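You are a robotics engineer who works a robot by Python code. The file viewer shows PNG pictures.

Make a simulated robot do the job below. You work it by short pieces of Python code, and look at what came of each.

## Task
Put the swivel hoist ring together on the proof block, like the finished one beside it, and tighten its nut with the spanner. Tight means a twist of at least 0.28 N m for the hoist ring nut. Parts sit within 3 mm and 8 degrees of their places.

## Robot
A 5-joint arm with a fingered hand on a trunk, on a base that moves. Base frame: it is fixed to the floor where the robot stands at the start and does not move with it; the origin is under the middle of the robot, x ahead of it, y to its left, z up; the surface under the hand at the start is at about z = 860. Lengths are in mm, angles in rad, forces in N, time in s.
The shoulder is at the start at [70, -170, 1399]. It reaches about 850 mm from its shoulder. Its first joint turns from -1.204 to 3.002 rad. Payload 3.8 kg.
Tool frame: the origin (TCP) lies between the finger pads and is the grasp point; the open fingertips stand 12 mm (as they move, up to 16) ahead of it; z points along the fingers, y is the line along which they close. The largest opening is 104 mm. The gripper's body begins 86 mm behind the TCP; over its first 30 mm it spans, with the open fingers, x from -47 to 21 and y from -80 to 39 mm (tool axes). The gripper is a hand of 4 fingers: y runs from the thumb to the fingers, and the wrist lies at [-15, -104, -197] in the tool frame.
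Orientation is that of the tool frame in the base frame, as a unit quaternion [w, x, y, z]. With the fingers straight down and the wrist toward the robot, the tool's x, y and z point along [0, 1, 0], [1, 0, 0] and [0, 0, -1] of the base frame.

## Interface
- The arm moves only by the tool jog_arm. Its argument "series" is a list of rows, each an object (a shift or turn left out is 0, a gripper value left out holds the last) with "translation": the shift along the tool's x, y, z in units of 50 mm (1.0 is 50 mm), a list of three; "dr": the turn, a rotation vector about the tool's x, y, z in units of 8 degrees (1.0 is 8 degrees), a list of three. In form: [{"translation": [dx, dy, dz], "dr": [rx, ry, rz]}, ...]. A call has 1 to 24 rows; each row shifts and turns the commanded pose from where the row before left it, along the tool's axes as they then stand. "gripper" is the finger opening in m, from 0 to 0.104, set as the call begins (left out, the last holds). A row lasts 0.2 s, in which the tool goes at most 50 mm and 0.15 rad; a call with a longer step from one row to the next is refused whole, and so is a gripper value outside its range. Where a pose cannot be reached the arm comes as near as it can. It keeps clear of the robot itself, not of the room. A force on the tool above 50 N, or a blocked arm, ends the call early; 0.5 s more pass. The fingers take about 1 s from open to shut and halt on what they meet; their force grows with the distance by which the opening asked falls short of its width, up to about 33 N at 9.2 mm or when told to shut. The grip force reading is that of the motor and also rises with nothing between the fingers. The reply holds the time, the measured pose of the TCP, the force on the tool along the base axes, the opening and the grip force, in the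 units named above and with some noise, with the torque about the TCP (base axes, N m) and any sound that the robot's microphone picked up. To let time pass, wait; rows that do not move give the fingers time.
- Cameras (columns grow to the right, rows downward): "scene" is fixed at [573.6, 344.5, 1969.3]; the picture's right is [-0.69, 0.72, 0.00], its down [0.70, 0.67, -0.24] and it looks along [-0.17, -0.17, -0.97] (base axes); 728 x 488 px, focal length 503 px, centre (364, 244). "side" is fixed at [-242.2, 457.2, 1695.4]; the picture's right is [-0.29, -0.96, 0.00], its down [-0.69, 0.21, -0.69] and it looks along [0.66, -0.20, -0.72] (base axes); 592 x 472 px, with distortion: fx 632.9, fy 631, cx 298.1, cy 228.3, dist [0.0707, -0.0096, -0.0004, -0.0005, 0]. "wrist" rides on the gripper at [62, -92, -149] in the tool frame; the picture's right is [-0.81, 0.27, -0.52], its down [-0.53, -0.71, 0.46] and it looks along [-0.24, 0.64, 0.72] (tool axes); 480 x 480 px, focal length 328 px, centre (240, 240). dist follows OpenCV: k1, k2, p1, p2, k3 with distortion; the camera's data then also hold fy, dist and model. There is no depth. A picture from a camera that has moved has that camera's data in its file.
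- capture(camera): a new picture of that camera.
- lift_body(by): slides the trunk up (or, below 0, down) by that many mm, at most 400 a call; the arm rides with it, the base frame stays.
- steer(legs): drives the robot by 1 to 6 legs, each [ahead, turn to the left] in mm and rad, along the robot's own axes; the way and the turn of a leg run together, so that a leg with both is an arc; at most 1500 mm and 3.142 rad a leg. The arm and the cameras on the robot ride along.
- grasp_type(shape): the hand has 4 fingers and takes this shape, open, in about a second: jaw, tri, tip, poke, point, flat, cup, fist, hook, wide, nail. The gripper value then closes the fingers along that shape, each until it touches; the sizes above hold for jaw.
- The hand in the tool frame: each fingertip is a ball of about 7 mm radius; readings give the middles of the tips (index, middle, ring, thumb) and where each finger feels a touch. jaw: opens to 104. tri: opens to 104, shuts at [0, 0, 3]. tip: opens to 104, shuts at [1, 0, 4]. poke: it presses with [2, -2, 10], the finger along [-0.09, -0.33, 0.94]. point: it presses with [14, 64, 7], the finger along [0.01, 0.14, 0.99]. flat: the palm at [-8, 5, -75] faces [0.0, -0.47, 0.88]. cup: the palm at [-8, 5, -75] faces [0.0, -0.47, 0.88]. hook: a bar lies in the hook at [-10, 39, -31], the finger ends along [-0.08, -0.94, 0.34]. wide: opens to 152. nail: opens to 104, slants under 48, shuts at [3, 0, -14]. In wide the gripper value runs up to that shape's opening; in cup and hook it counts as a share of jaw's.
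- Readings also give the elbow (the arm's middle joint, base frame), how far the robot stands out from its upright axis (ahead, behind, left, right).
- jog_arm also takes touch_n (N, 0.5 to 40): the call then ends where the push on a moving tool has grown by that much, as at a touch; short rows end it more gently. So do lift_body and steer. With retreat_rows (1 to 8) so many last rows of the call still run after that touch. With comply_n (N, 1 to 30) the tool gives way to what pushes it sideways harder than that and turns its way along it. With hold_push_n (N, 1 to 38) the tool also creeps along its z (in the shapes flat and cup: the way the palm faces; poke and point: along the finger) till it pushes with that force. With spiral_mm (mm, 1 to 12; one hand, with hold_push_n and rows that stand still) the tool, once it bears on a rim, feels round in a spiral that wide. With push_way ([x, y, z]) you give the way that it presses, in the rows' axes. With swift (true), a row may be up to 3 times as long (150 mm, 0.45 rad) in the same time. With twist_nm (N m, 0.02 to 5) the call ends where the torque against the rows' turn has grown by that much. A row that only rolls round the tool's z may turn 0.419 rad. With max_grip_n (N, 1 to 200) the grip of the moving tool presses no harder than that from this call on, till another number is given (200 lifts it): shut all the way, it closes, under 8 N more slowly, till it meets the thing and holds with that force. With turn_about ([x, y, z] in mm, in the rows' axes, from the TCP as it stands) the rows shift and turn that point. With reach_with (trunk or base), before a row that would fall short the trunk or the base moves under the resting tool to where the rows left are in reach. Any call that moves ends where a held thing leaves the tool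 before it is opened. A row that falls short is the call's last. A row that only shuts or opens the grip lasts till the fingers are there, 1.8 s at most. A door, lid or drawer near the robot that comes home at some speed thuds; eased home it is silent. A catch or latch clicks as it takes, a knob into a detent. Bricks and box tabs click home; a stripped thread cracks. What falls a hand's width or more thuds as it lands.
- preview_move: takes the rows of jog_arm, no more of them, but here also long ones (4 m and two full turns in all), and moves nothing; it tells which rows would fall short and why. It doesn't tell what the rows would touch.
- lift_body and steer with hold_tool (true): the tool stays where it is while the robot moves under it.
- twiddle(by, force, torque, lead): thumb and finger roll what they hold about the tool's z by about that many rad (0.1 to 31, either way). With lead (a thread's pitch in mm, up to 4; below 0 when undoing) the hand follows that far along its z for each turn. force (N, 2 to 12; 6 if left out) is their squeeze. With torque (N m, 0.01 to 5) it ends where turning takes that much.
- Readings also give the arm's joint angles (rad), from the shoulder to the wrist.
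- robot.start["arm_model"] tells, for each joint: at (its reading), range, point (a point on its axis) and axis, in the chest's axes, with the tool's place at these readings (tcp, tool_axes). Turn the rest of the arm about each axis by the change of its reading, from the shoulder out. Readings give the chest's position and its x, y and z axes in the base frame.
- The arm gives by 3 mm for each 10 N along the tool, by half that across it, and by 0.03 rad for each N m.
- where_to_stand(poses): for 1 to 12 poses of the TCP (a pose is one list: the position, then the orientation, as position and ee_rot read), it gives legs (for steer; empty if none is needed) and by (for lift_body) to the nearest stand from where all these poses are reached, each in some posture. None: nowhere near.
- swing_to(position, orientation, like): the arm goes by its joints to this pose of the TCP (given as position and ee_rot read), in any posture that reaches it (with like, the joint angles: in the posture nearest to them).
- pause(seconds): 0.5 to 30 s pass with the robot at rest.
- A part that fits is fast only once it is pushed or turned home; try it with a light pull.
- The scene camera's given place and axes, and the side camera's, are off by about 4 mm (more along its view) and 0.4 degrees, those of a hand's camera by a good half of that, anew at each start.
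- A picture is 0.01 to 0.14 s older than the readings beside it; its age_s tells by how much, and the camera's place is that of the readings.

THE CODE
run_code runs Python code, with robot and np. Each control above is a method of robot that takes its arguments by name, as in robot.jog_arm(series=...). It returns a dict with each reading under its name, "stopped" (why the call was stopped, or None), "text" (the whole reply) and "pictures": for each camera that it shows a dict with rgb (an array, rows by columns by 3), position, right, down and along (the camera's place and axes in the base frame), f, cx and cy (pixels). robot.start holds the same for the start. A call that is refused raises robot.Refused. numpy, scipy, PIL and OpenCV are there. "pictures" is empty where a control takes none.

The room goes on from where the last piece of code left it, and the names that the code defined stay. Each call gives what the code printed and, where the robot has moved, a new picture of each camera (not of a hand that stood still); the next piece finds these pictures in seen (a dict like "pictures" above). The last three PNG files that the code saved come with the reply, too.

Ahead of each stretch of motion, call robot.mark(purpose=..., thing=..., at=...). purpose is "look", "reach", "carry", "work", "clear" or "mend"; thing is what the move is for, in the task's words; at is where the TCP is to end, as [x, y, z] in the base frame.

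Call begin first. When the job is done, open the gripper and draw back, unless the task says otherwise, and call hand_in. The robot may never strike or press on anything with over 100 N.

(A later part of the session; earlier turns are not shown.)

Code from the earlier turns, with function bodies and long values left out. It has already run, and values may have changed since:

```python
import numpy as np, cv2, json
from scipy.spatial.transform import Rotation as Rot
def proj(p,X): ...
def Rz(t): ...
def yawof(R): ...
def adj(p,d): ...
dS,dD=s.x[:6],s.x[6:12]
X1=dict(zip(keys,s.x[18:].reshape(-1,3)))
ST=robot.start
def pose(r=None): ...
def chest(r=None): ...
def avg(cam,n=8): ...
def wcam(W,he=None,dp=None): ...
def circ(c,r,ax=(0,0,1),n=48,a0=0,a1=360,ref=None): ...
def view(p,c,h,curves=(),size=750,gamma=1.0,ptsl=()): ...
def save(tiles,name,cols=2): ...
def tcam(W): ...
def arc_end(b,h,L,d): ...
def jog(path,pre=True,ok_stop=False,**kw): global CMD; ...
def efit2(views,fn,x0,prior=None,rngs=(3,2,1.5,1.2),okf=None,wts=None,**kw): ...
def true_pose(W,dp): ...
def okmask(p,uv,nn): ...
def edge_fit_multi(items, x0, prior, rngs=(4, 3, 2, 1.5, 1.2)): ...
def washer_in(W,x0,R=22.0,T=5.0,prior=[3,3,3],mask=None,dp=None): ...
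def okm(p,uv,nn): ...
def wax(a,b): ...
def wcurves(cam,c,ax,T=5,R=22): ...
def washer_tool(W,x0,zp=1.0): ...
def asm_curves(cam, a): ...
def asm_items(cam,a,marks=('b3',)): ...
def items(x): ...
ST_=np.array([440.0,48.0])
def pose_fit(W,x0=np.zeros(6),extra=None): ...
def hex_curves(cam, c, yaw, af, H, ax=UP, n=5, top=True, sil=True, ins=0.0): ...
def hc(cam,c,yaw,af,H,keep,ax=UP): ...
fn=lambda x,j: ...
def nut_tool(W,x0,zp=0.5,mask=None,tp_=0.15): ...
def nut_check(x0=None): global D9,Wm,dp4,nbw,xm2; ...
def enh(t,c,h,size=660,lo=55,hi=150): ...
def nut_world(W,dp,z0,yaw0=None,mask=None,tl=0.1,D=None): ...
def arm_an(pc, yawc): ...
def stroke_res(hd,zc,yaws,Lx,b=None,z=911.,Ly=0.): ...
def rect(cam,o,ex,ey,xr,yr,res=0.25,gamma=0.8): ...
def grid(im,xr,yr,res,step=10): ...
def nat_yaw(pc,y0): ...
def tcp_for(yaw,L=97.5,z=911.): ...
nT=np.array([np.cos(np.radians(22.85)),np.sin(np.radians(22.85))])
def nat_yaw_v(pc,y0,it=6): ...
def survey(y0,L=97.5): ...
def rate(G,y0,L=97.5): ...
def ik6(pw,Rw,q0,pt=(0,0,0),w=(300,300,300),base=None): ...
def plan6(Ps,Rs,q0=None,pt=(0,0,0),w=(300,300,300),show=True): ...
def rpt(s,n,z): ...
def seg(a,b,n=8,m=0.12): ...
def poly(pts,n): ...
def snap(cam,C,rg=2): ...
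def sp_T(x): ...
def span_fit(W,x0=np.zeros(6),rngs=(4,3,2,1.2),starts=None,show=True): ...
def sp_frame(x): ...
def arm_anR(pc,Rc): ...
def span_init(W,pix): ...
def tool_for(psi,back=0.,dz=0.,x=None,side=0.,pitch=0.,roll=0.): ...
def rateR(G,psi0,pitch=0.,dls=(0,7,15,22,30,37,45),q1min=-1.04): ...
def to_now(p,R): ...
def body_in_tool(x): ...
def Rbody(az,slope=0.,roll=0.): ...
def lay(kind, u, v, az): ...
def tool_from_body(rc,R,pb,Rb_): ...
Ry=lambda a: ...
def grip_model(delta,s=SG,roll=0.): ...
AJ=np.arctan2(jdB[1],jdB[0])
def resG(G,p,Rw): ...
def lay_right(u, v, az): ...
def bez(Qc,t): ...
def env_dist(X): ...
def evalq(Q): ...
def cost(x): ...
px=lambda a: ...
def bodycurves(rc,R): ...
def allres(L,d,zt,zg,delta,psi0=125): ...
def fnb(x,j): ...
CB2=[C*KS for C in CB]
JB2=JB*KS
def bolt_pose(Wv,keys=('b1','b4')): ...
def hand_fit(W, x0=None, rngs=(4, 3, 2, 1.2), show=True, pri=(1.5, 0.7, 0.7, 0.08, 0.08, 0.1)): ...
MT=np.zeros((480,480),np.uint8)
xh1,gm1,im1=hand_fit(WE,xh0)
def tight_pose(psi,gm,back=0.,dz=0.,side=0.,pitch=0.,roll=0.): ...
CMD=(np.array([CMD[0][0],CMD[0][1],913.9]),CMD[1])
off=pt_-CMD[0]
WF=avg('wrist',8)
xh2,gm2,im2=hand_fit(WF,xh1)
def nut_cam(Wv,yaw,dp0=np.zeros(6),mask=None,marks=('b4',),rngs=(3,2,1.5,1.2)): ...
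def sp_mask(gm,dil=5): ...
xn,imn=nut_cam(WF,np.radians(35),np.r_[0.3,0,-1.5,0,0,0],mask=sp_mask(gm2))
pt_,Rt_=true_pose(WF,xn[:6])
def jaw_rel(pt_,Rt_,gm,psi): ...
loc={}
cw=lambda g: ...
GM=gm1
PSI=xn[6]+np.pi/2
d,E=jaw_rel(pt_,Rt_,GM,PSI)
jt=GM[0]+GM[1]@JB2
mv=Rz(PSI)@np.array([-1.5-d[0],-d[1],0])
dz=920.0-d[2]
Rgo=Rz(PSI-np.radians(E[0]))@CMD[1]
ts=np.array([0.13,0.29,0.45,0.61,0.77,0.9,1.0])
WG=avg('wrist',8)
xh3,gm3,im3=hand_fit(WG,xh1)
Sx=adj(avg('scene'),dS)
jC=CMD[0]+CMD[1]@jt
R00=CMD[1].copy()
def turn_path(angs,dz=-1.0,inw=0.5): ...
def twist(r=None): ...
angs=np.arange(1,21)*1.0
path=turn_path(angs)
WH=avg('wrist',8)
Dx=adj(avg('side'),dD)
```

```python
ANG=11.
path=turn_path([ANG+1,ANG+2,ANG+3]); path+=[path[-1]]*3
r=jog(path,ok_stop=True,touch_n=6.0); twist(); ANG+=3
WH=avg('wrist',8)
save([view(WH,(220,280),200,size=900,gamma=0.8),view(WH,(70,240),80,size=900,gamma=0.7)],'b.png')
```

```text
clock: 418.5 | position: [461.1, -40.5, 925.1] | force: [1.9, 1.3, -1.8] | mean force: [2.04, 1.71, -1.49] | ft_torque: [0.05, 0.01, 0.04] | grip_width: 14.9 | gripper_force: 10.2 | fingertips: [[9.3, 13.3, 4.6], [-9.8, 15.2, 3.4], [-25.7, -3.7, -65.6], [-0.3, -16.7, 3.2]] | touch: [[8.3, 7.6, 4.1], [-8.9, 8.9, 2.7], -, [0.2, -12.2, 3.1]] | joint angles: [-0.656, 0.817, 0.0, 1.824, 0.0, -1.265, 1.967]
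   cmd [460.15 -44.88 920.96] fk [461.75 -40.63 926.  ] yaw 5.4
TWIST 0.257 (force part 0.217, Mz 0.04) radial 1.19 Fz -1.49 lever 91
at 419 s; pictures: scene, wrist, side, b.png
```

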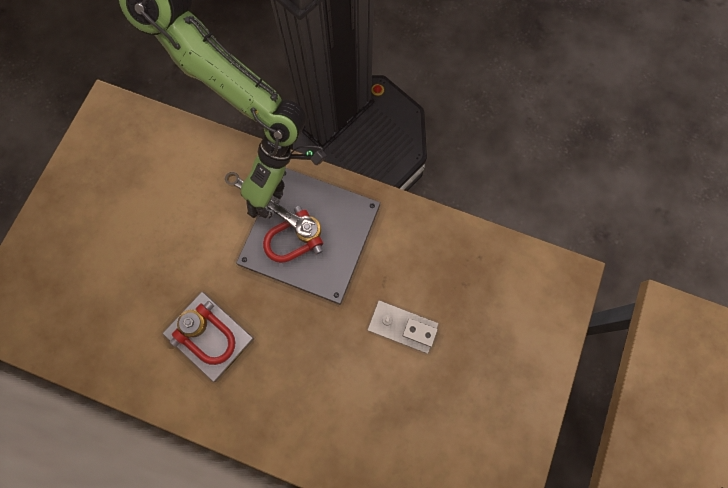

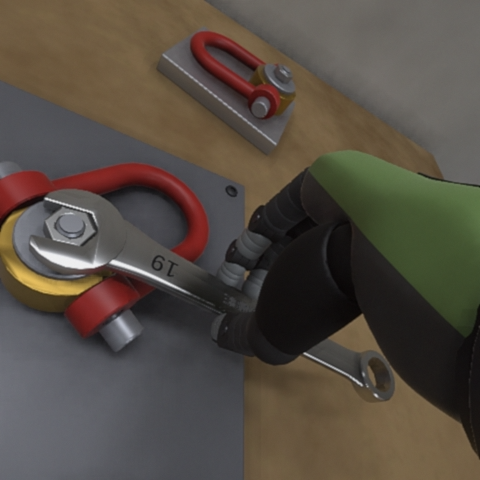

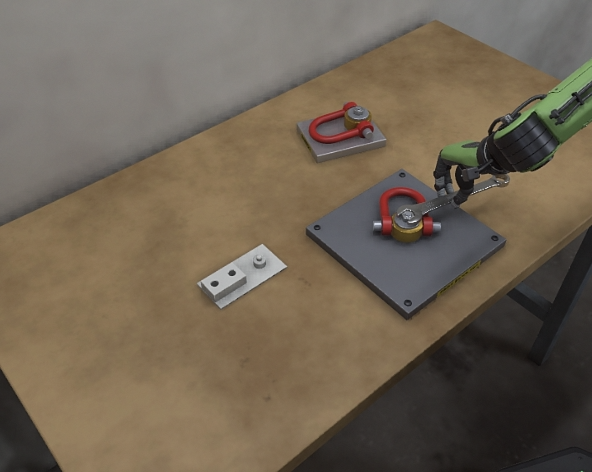

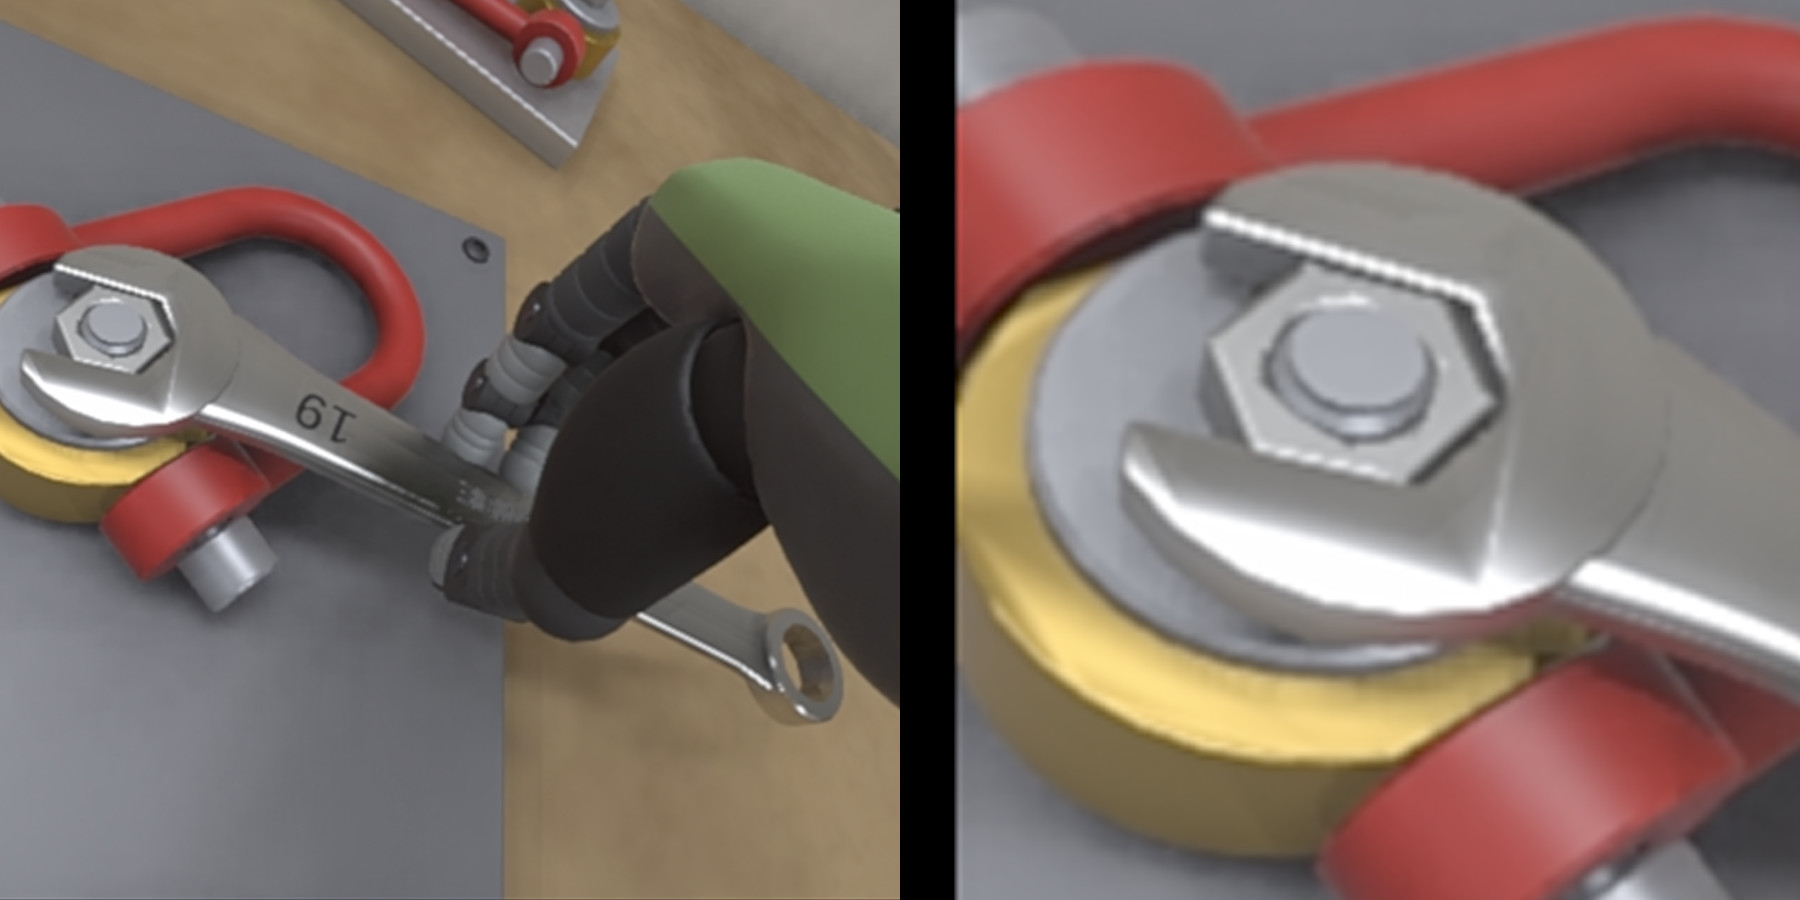

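```python
def nut_angle(Wv,yaw):
    c=wcam(Wv,dp=np.r_[0,0.3,-1.5,0,0,0]); c['mask']=np.zeros((480,480),np.uint8)
    # start from the stud top, seen as a light disc
    best=None
    for dx in (-1.2,0,1.2):
      for dy in (-1.2,0,1.2):
        fn=lambda x,j:hex_curves(c,np.r_[x[0],x[1],924.3],x[2],18.4,10,n=7)[0::2]+[circ([x[0],x[1],927.3],4.9,n=20)]
        x,e,E=efit2([c],fn,[ST_[0]+dx,ST_[1]+dy,yaw],prior=[2,2,.2],rngs=(1.5,1.2,1.0)); sc=e/len(E[0])**2
        if best is None or sc<best[0]: best=(sc,x,e,E,fn(x,0))
    sc,x,e,E,cs=best; print('nut',x[:2].round(1),'flat normal %.1f rms %.2f n %d'%(np.degrees(x[2]),e,len(E[0])))
    return x,view(c,proj(c,np.r_[x[:2],924.3])[0],45,cs,size=600,gamma=0.8,ptsl=E[0])
_,i1=nut_angle(WG,np.radians(35)); _,i2=nut_angle(WH,np.radians(28))
LEAD=0.
def turn_path(angs,leads,dz=-1.0,inw=0.5):
    Ps=[];Rs=[]
    for a,l in zip(angs,leads):
        Q_=Rz(PSI-np.radians(a)); Ps.append(jC+np.array([0,0,dz])+inw*Q_[:,0]+l*(Q_@Rz(-AJ))[:,1]); Rs.append(Rz(-np.radians(a))@R00)
    return plan6(Ps,Rs,pt=jt,w=(150,400,400),show=False)[0]
path=turn_path(ANG+np.array([0.75,1.5,2.25,3.]),[0.5,1,1.5,2]); path+=[path[-1]]*3
r=jog(path,ok_stop=True,touch_n=5.0); twist(); ANG+=3; LEAD=2.
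WI=avg('wrist',8); _,i3=nut_angle(WI,np.radians(26))
save([i1,i2,i3],'a.png',3); save([view(WI,(220,280),200,size=900,gamma=0.8),view(WI,(70,240),80,size=900,gamma=0.7)],'b.png')
```

```text
nut [439.7  47.6] flat normal 35.3 rms 0.24 n 58
nut [439.6  49.6] flat normal 27.5 rms 0.24 n 61
clock: 420.1 | position: [455.6, -44.1, 924.2] | force: [2.0, 0.4, -1.7] | mean force: [2.68, 0.45, -1.37] | ft_torque: [-0.01, 0.01, -0.01] | grip_width: 15.4 | gripper_force: 10.1 | fingertips: [[8.2, 13.3, 3.4], [-8.8, 14.3, 3.6], [-25.7, -3.7, -65.6], [-0.3, -16.7, 3.2]] | touch: [[8.1, 8.0, 4.0], [-9.2, 9.1, 3.0], -, [-0.7, -12.3, 2.6]] | joint angles: [-0.634, 0.787, 0.0, 1.829, 0.0, -1.316, 1.974]
   cmd [453.47 -45.66 920.95] fk [455.   -43.2  923.94] yaw 2.6
TWIST 0.244 (force part 0.254, Mz -0.01) radial -0.00 Fz -1.37 lever 93
nut [441.1  47.7] flat normal 23.0 rms 0.20 n 60
at 420 s; pictures: scene, wrist, side, a.png, b.png
```

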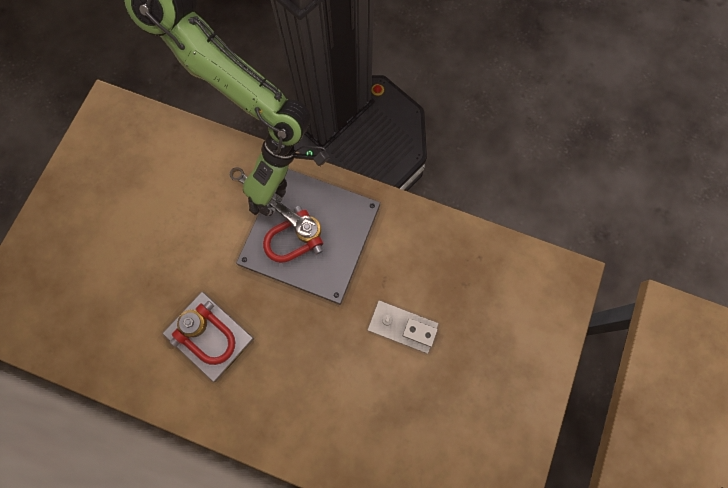

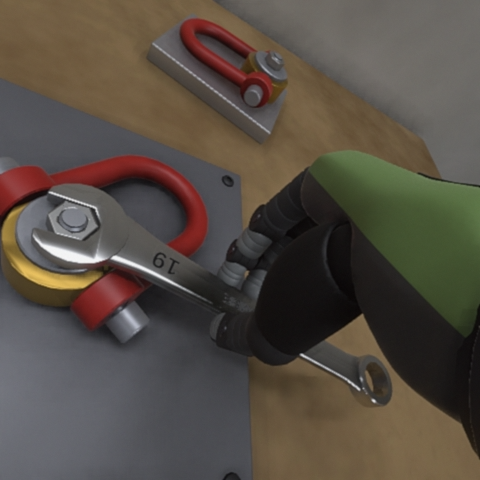

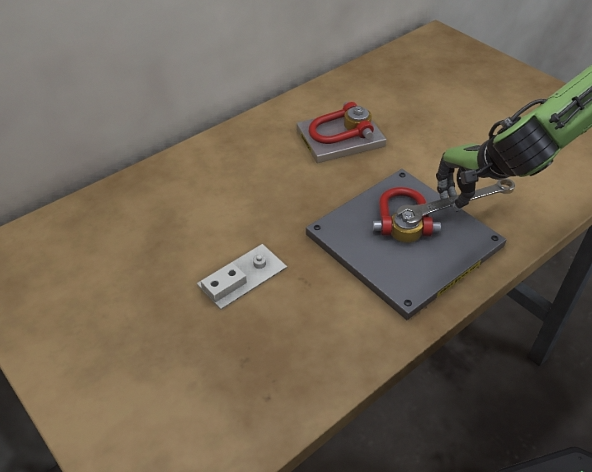

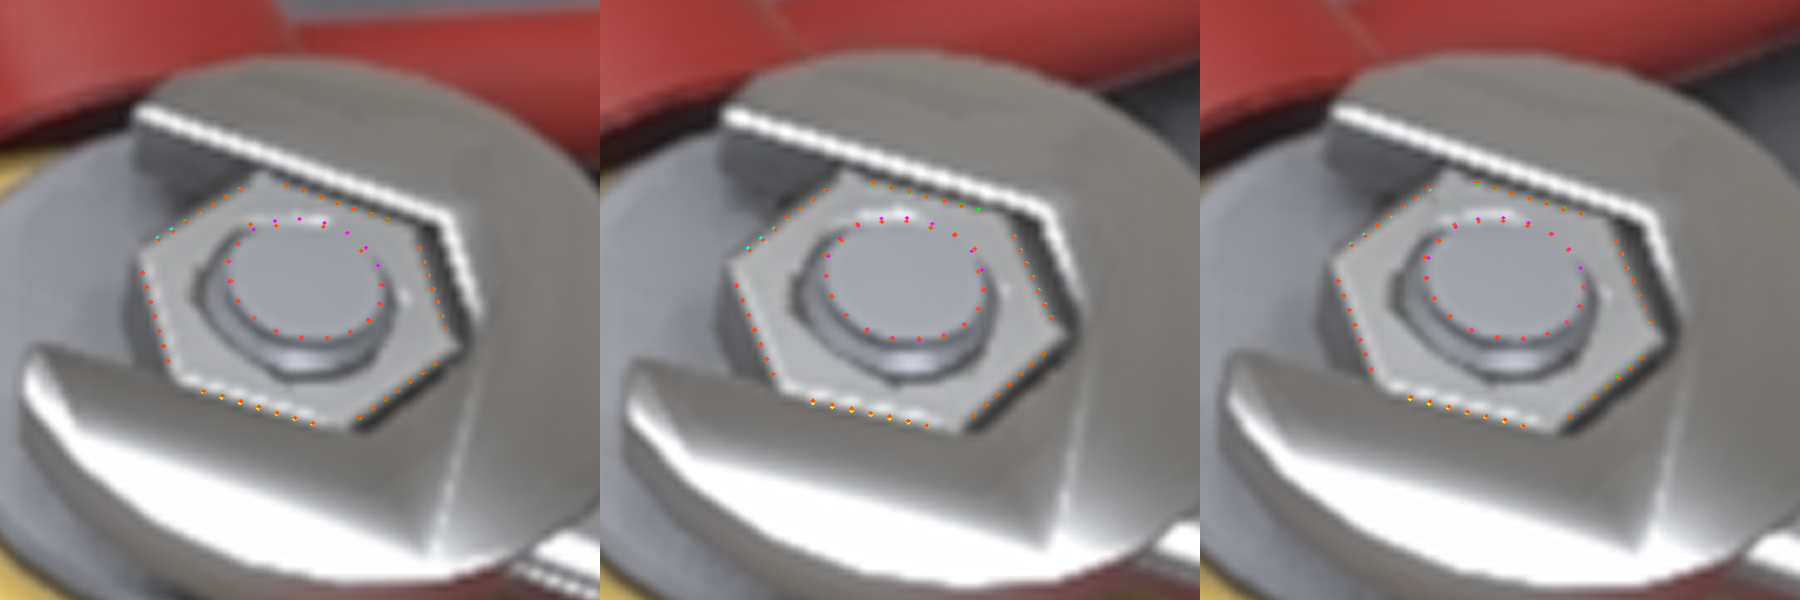

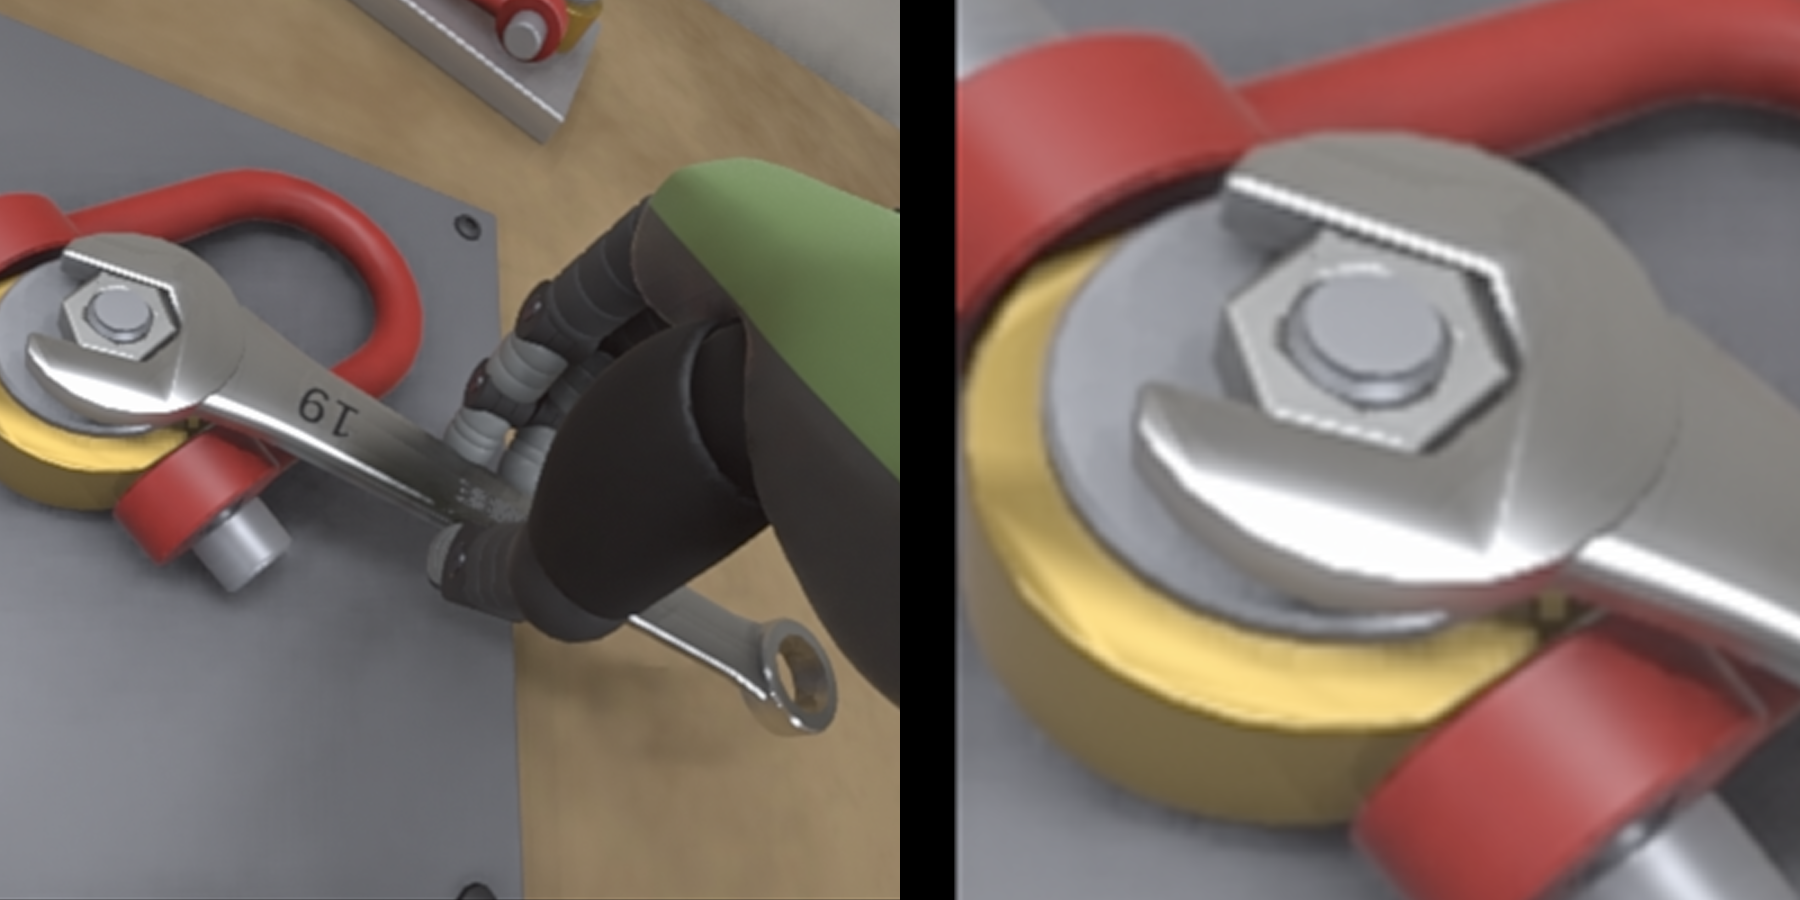

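```python
path=turn_path(ANG+np.arange(1,9)*1.5,[2.]*8); path+=[path[-1]]*3
robot.mark(purpose='work',thing='hoist ring nut',at=[float(v) for v in path[-1][0]+[1,2,3]])
r=jog(path,ok_stop=True,touch_n=3.2); twist(); ANG+=12
WI=avg('wrist',8); _,i3=nut_angle(WI,np.radians(20.4)+yawof(pose()[1]))
save([view(WI,(220,280),200,size=900,gamma=0.8),view(WI,(70,240),80,size=900,gamma=0.7)],'b.png')
```

```text
clock: 422.5 | position: [434.8, -44.3, 925.0] | force: [3.0, -1.7, -1.6] | mean force: [3.08, -0.46, -1.75] | ft_torque: [0.03, -0.01, 0.04] | grip_width: 14.8 | gripper_force: 10.0 | fingertips: [[9.1, 13.1, 4.8], [-8.8, 14.3, 3.6], [-25.7, -3.7, -65.6], [-0.3, -16.7, 3.2]] | touch: [[8.8, 7.8, 4.3], [-8.8, 8.7, 3.4], -, [0.5, -11.2, 3.0]] | joint angles: [-0.545, 0.7, 0.0, 1.843, 0.0, -1.517, 2.053]
   cmd [434.51 -45.37 920.95] fk [435.7  -44.06 924.77] yaw -9.8
TWIST 0.327 (force part 0.287, Mz 0.04) radial -0.29 Fz -1.75 lever 92
nut [440.   48.6] flat normal 11.0 rms 0.27 n 58
at 423 s; pictures: scene, wrist, side, b.png
```

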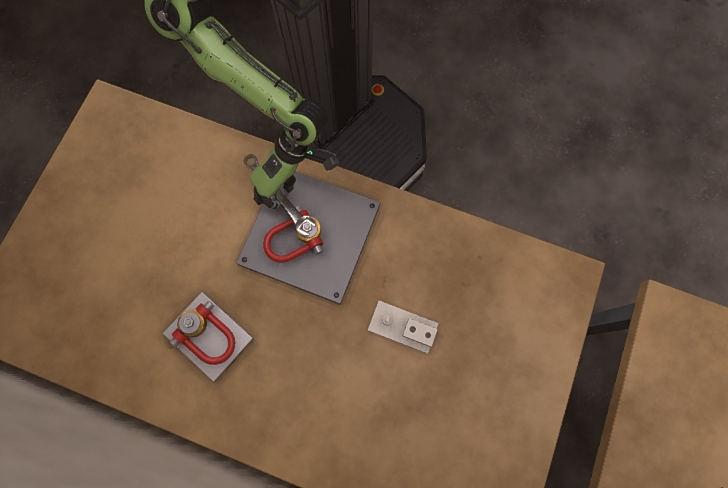

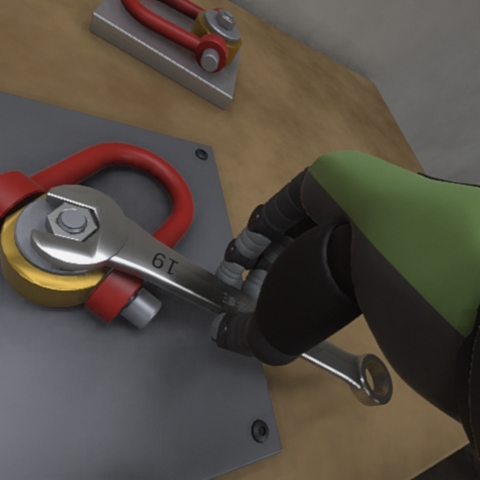

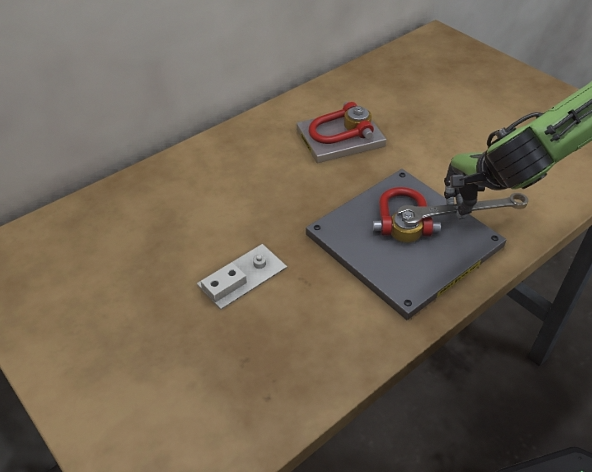

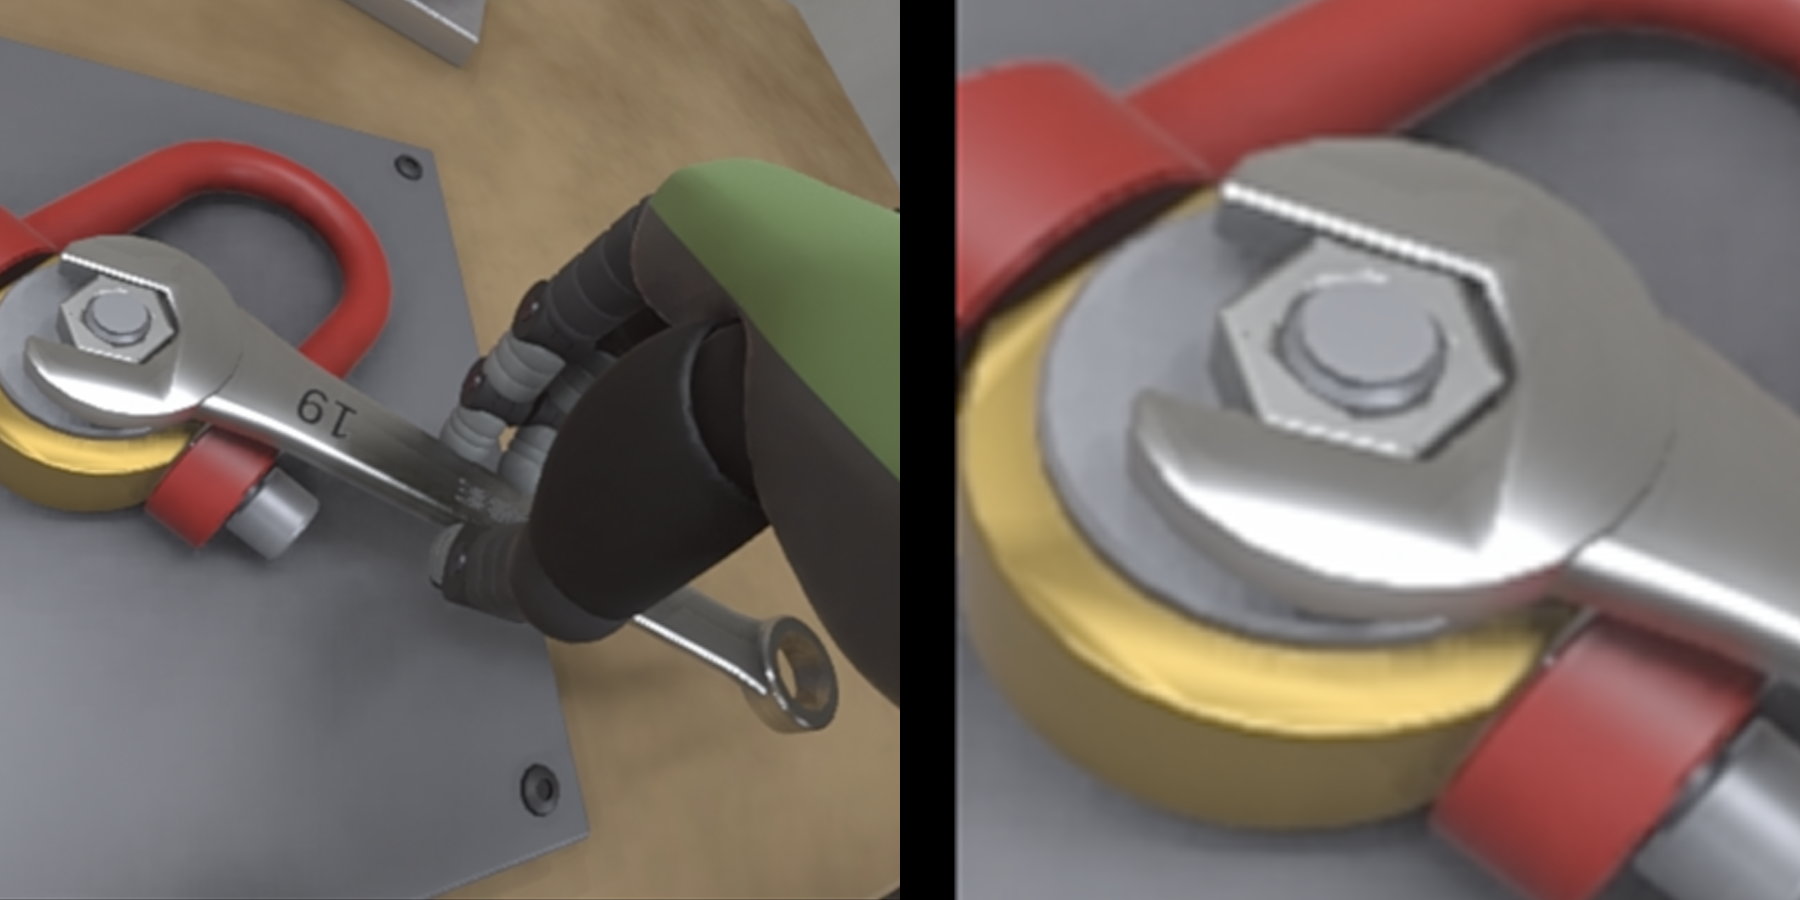

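```python
path=turn_path(ANG+np.arange(1,11)*2.0,[2.]*10); path+=[path[-1]]*4
robot.mark(purpose='work',thing='hoist ring nut',at=[float(v) for v in path[-1][0]+[1,2,3]])
r=jog(path,ok_stop=True,touch_n=3.8); twist(); ANG+=20
WI=avg('wrist',8); xnut,i3=nut_angle(WI,np.radians(20.4)+yawof(pose()[1]))
save([view(WI,(220,280),200,size=900,gamma=0.8),view(WI,(70,240),80,size=900,gamma=0.7)],'b.png')
```

```text
clock: 425.5 | position: [405.1, -37.2, 923.5] | force: [4.9, -4.0, -1.5] | mean force: [5.05, -2.56, -0.81] | ft_torque: [0.0, -0.03, 0.02] | grip_width: 14.7 | gripper_force: 9.9 | fingertips: [[7.5, 12.9, 4.4], [-8.8, 14.3, 3.6], [-25.7, -3.7, -65.6], [-0.3, -16.7, 3.2]] | touch: [[9.1, 7.6, 4.1], [-9.1, 8.8, 4.3], -, [-0.2, -11.1, 3.0]] | joint angles: [-0.382, 0.572, 0.0, 1.798, 0.0, -1.789, 2.208]
   cmd [404.34 -36.21 920.96] fk [404.55 -39.02 924.34] yaw -29.7
TWIST 0.540 (force part 0.520, Mz 0.02) radial -0.45 Fz -0.81 lever 92
nut [439.9  49. ] flat normal -7.8 rms 0.30 n 59
at 426 s; pictures: scene, wrist, side, b.png
```

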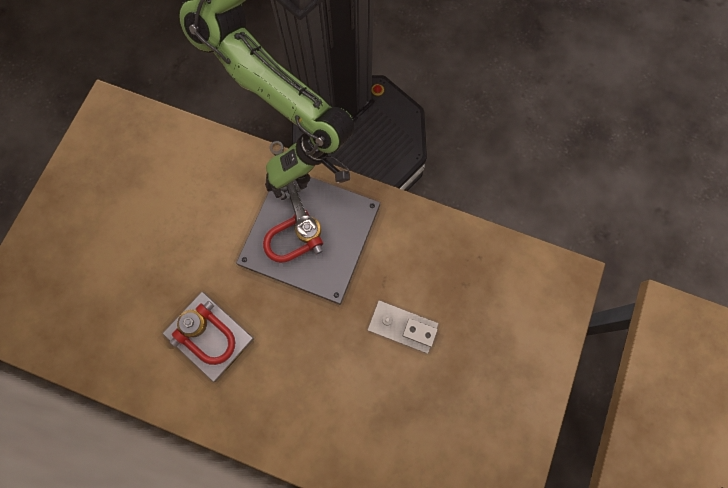

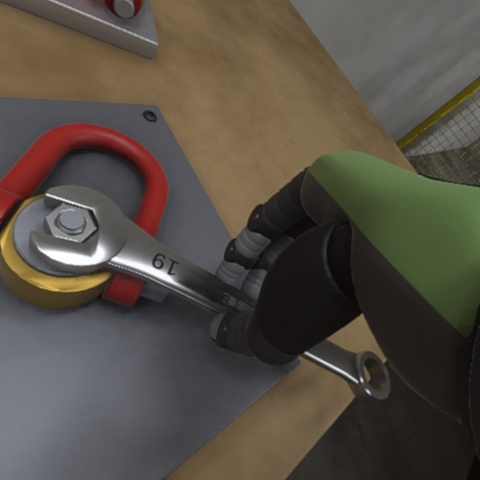

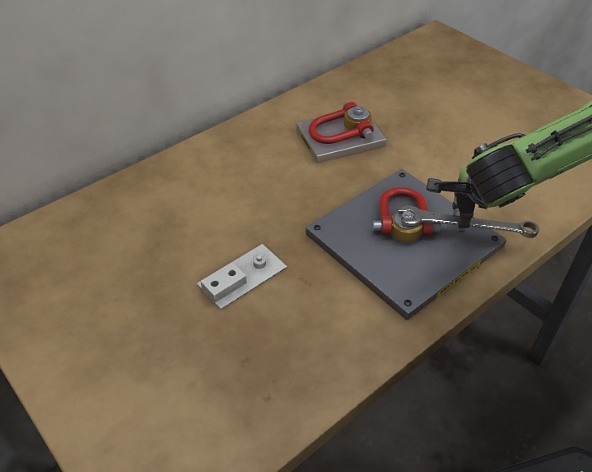

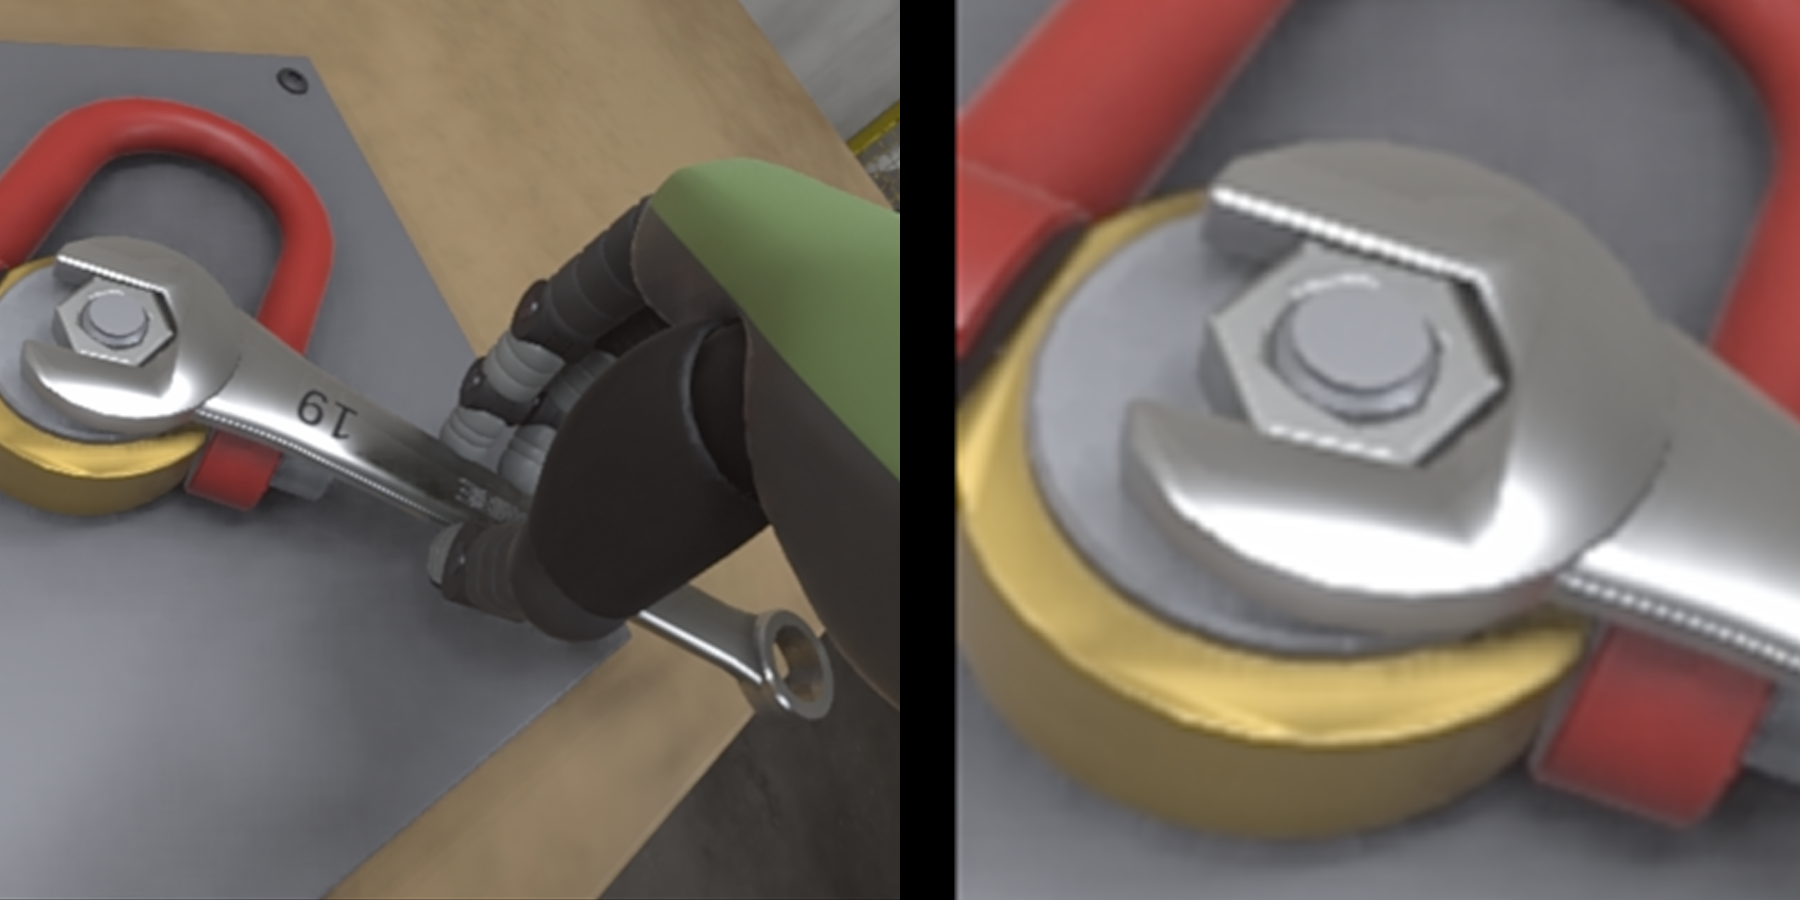

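```python
robot.mark(purpose='clear',thing='hoist ring nut',at=[float(v) for v in pose()[0]-35*Rz(np.radians(82))[:,0]])
path=turn_path([47.5,45.7,44.3],[2.5,3.1,3.6],dz=-0.5); path+=[path[-1]]*2
r=jog(path); twist(); ANG=44.3
WJ=avg('wrist',8); xnut2,i3=nut_angle(WJ,xnut[2]); xh4,gm4,im4=hand_fit(WJ,xh1)
save([im4,view(WJ,(70,240),80,size=900,gamma=0.7)],'b.png')
```

```text
clock: 426.6 | position: [408.3, -38.2, 924.5] | force: [-1.4, -2.1, -0.9] | mean force: [-0.86, -2.88, -1.54] | ft_torque: [0.03, 0.0, -0.01] | grip_width: 14.2 | gripper_force: 10.1 | fingertips: [[9.5, 11.6, 3.7], [-8.9, 12.9, 3.2], [-25.7, -3.7, -65.6], [1.9, -18.0, 2.7]] | touch: [[9.2, 7.7, 4.3], [-8.6, 7.8, 3.5], -, [1.3, -12.1, 2.1]] | joint angles: [-0.415, 0.595, 0.0, 1.819, 0.0, -1.738, 2.164]
   cmd [409.67 -38.67 921.45] fk [407.89 -38.7  923.07] yaw -25.2
TWIST 0.007 (force part 0.017, Mz -0.01) radial -3.00 Fz -1.54 lever 92
nut [439.7  49.3] flat normal -6.8 rms 0.29 n 60
grip pt [ 1.75 -1.67  4.29] az,slope,roll [ 1.33  0.17 -1.48] rms 0.41 n 60 jaw in tool [92.26 -6.07  4.61]
at 427 s; pictures: scene, wrist, side, b.png
```

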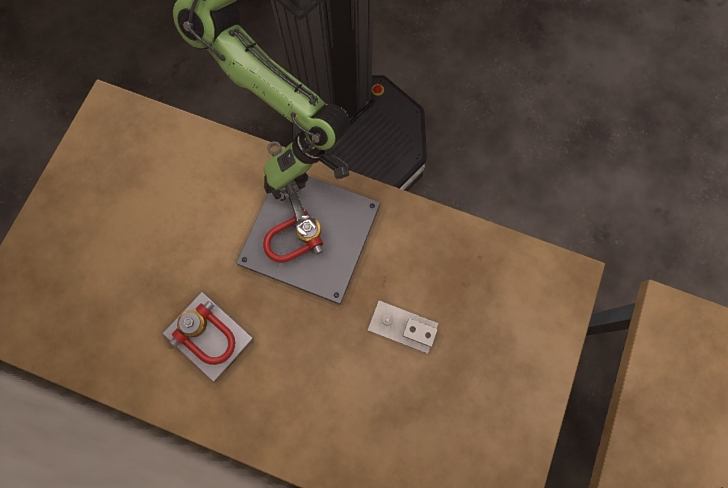

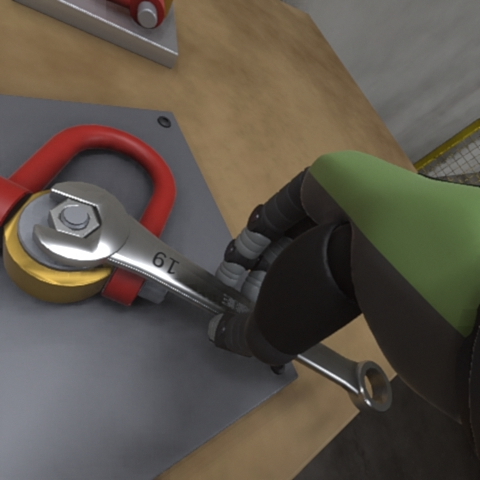

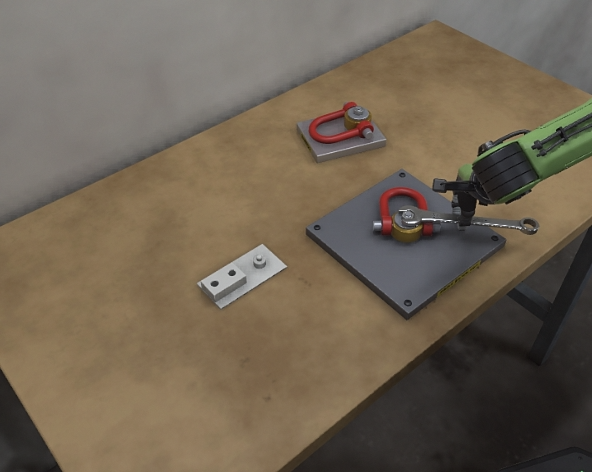

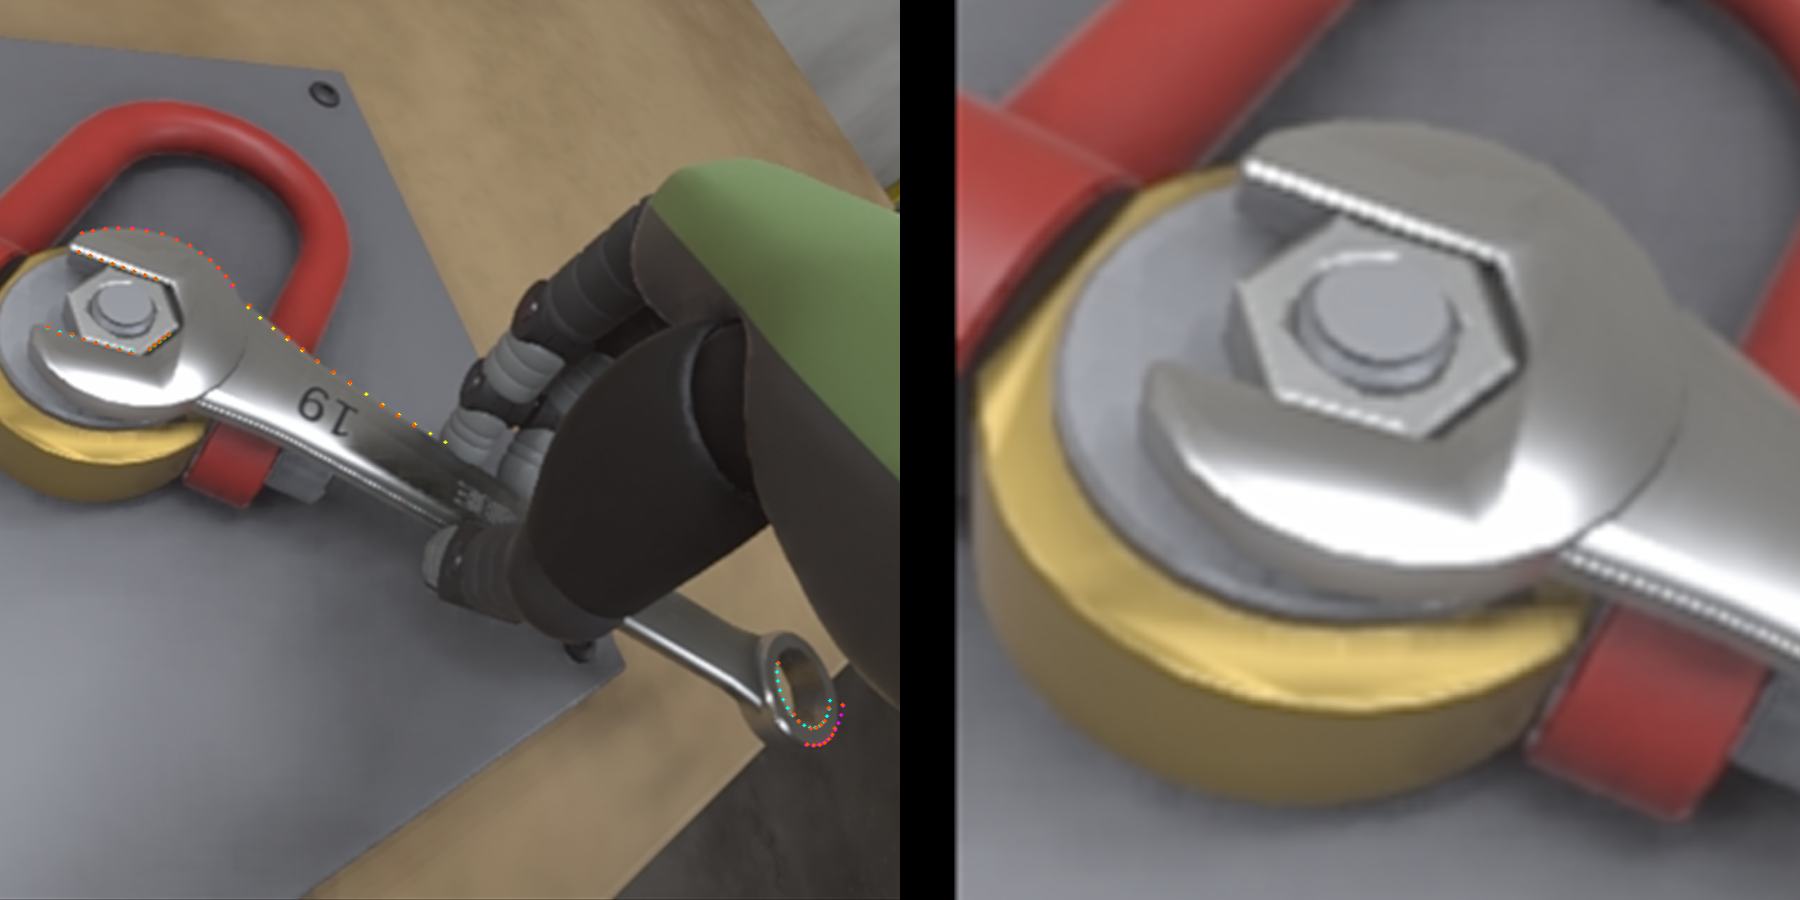

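```python
c0,h0=chest(); print(c0,np.degrees(h0))
rcP=np.array([407.6,465.6,865.3+4.5]); RP_=Rbody(np.radians(119.1),np.radians(0.4)); pPl,RPl=tool_from_body(rcP,RP_,*GM); print('place tcp',pPl,np.degrees(yawof(RPl)))
Ls=np.arange(60,420,10.); Ds=np.radians(np.arange(-6,41,2.)); Zs=np.array([1380,1400,1420,1440,1472.])
G=np.array([[*arc_end(c0,h0,L,d)[0],h0+d,z,L,d] for L in Ls for d in Ds for z in Zs]); o=resG(G,pPl,RPl)
ok=np.isfinite(o).all(1)&(o[:,2]>0.7)&(o[:,2]<2.2)&(np.abs(o[:,3])<0.7)&(G[:,:2]@nT<-52)
for g,oo in zip(G[ok],o[ok]): print(g[:2].round(0),'h %.0f zc %d L %d n.p %.0f'%(np.degrees(g[2]),g[3],g[4],g[:2]@nT),oo.round(2))
```

```text
[ -33.  -263.5 1470.2] 90.1088618500779
place tcp [358.5  562.9  873.03] 26.97977744152227
[-63. -97.] h 110 zc 1380 L 170 n.p -95 [0.46 0.67 0.75 0.16]
[-64. -87.] h 110 zc 1400 L 180 n.p -93 [ 0.44  0.66  0.71 -0.42]
[-63. -77.] h 108 zc 1380 L 190 n.p -88 [0.38 0.66 0.89 0.5 ]
[-65. -67.] h 108 zc 1400 L 200 n.p -85 [ 0.36  0.64  0.86 -0.12]
[-68. -68.] h 110 zc 1420 L 200 n.p -89 [0.37 0.66 0.74 0.13]
[-63. -56.] h 106 zc 1380 L 210 n.p -79 [0.33 0.64 1.01 0.37]
[-64. -46.] h 106 zc 1400 L 220 n.p -77 [ 0.3   0.63  0.98 -0.3 ]
[-68. -47.] h 108 zc 1420 L 220 n.p -81 [0.3  0.64 0.88 0.18]
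[-71. -48.] h 110 zc 1440 L 220 n.p -84 [0.31 0.65 0.75 0.28]
[-61. -36.] h 104 zc 1380 L 230 n.p -70 [ 0.28  0.62  1.11 -0.09]
[-67. -27.] h 106 zc 1420 L 240 n.p -72 [ 0.24  0.63  0.99 -0.19]
[-71. -27.] h 108 zc 1440 L 240 n.p -76 [0.24 0.64 0.88 0.13]
[-64. -16.] h 104 zc 1400 L 250 n.p -65 [0.21 0.62 1.13 0.07]
[-68. -17.] h 106 zc 1420 L 250 n.p -69 [0.19 0.64 1.05 0.68]
[-77. -19.] h 110 zc 1472 L 250 n.p -78 [ 0.24  0.63  0.72 -0.36]
[-61.  -5.] h 102 zc 1380 L 260 n.p -58 [0.19 0.62 1.25 0.06]
[-70.  -7.] h 106 zc 1440 L 260 n.p -67 [ 0.18  0.62  1.   -0.4 ]
[-78.  -9.] h 110 zc 1472 L 260 n.p -76 [0.18 0.64 0.79 0.46]
[-66.   4.] h 104 zc 1420 L 270 n.p -60 [ 0.15  0.62  1.14 -0.09]
[-71.   3.] h 106 zc 1440 L 270 n.p -64 [0.14 0.63 1.05 0.34]
[-63.  14.] h 102 zc 1400 L 280 n.p -52 [ 0.13  0.62  1.27 -0.03]
[-68.  14.] h 104 zc 1420 L 280 n.p -57 [0.11 0.63 1.18 0.64]
[-77.  12.] h 108 zc 1472 L 280 n.p -66 [ 0.12  0.63  0.91 -0.06]
[-69.  24.] h 104 zc 1440 L 290 n.p -54 [ 0.09  0.61  1.14 -0.55]
[-79.  22.] h 108 zc 1472 L 290 n.p -64 [0.08 0.64 0.96 0.54]
[-77.  42.] h 106 zc 1472 L 310 n.p -54 [ 0.03  0.62  1.06 -0.36]
at 427 s; pictures: none, as the robot has not moved
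```

```python
dj=Rz(np.radians(83))[:,0]; j0=CMD[0]+CMD[1]@jt; Rw0=CMD[1].copy()
steps=[(3,0),(8,0.3),(14,1),(20,4),(25,12),(28,22),(29,30)]
path,qs=plan6([j0-b*dj+[0,0,z] for b,z in steps],[Rw0]*len(steps),pt=jt,w=(200,400,400)); print(np.round(qs[-1],2))
robot.mark(purpose='clear',thing='hoist ring nut',at=[float(v) for v in pose()[0]-29*dj+[0,0,30]])
r=jog(path)
WK=avg('wrist',8); xh5,gm5,im5=hand_fit(WK,xh1); Dx=adj(avg('side'),dD)
save([im5,view(Dx,proj(Dx,np.r_[ST_,920])[0]+[15,0],55,size=900)],'b.png')
```

```text
orient. resid [[-0.3, 0.0, -0.0], [-0.5, 0.1, -0.0], [-0.6, 0.1, -0.0], [-1.0, 0.1, -0.0], [-1.7, 0.2, -0.0], [-2.5, 0.3, -0.0], [-3.2, 0.4, -0.0]]
[-0.52  0.65  1.96 -1.82  2.25]
clock: 428.6 | position: [405.4, -65.3, 955.6] | force: [-0.2, 0.7, -1.2] | ft_torque: [-0.01, 0.02, -0.03] | grip_width: 14.3 | gripper_force: 10.2 | fingertips: [[9.5, 11.6, 3.7], [-8.9, 12.9, 3.2], [-25.7, -3.7, -65.6], [1.9, -18.0, 2.7]] | touch: [[9.1, 6.5, 3.3], [-8.3, 6.9, 3.1], -, [0.5, -13.7, 3.2]] | joint angles: [-0.525, 0.651, 0.0, 1.976, 0.0, -1.826, 2.238]
   cmd [405.92 -67.38 951.23] fk [405.7  -64.8  955.98] yaw -24.9
grip pt [ 0.96 -3.07  3.2 ] az,slope,roll [ 2.27 -1.12 -0.01] rms 0.30 n 71 jaw in tool [91.36 -8.96  1.43]
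at 429 s; pictures: scene, wrist, side, b.png
```

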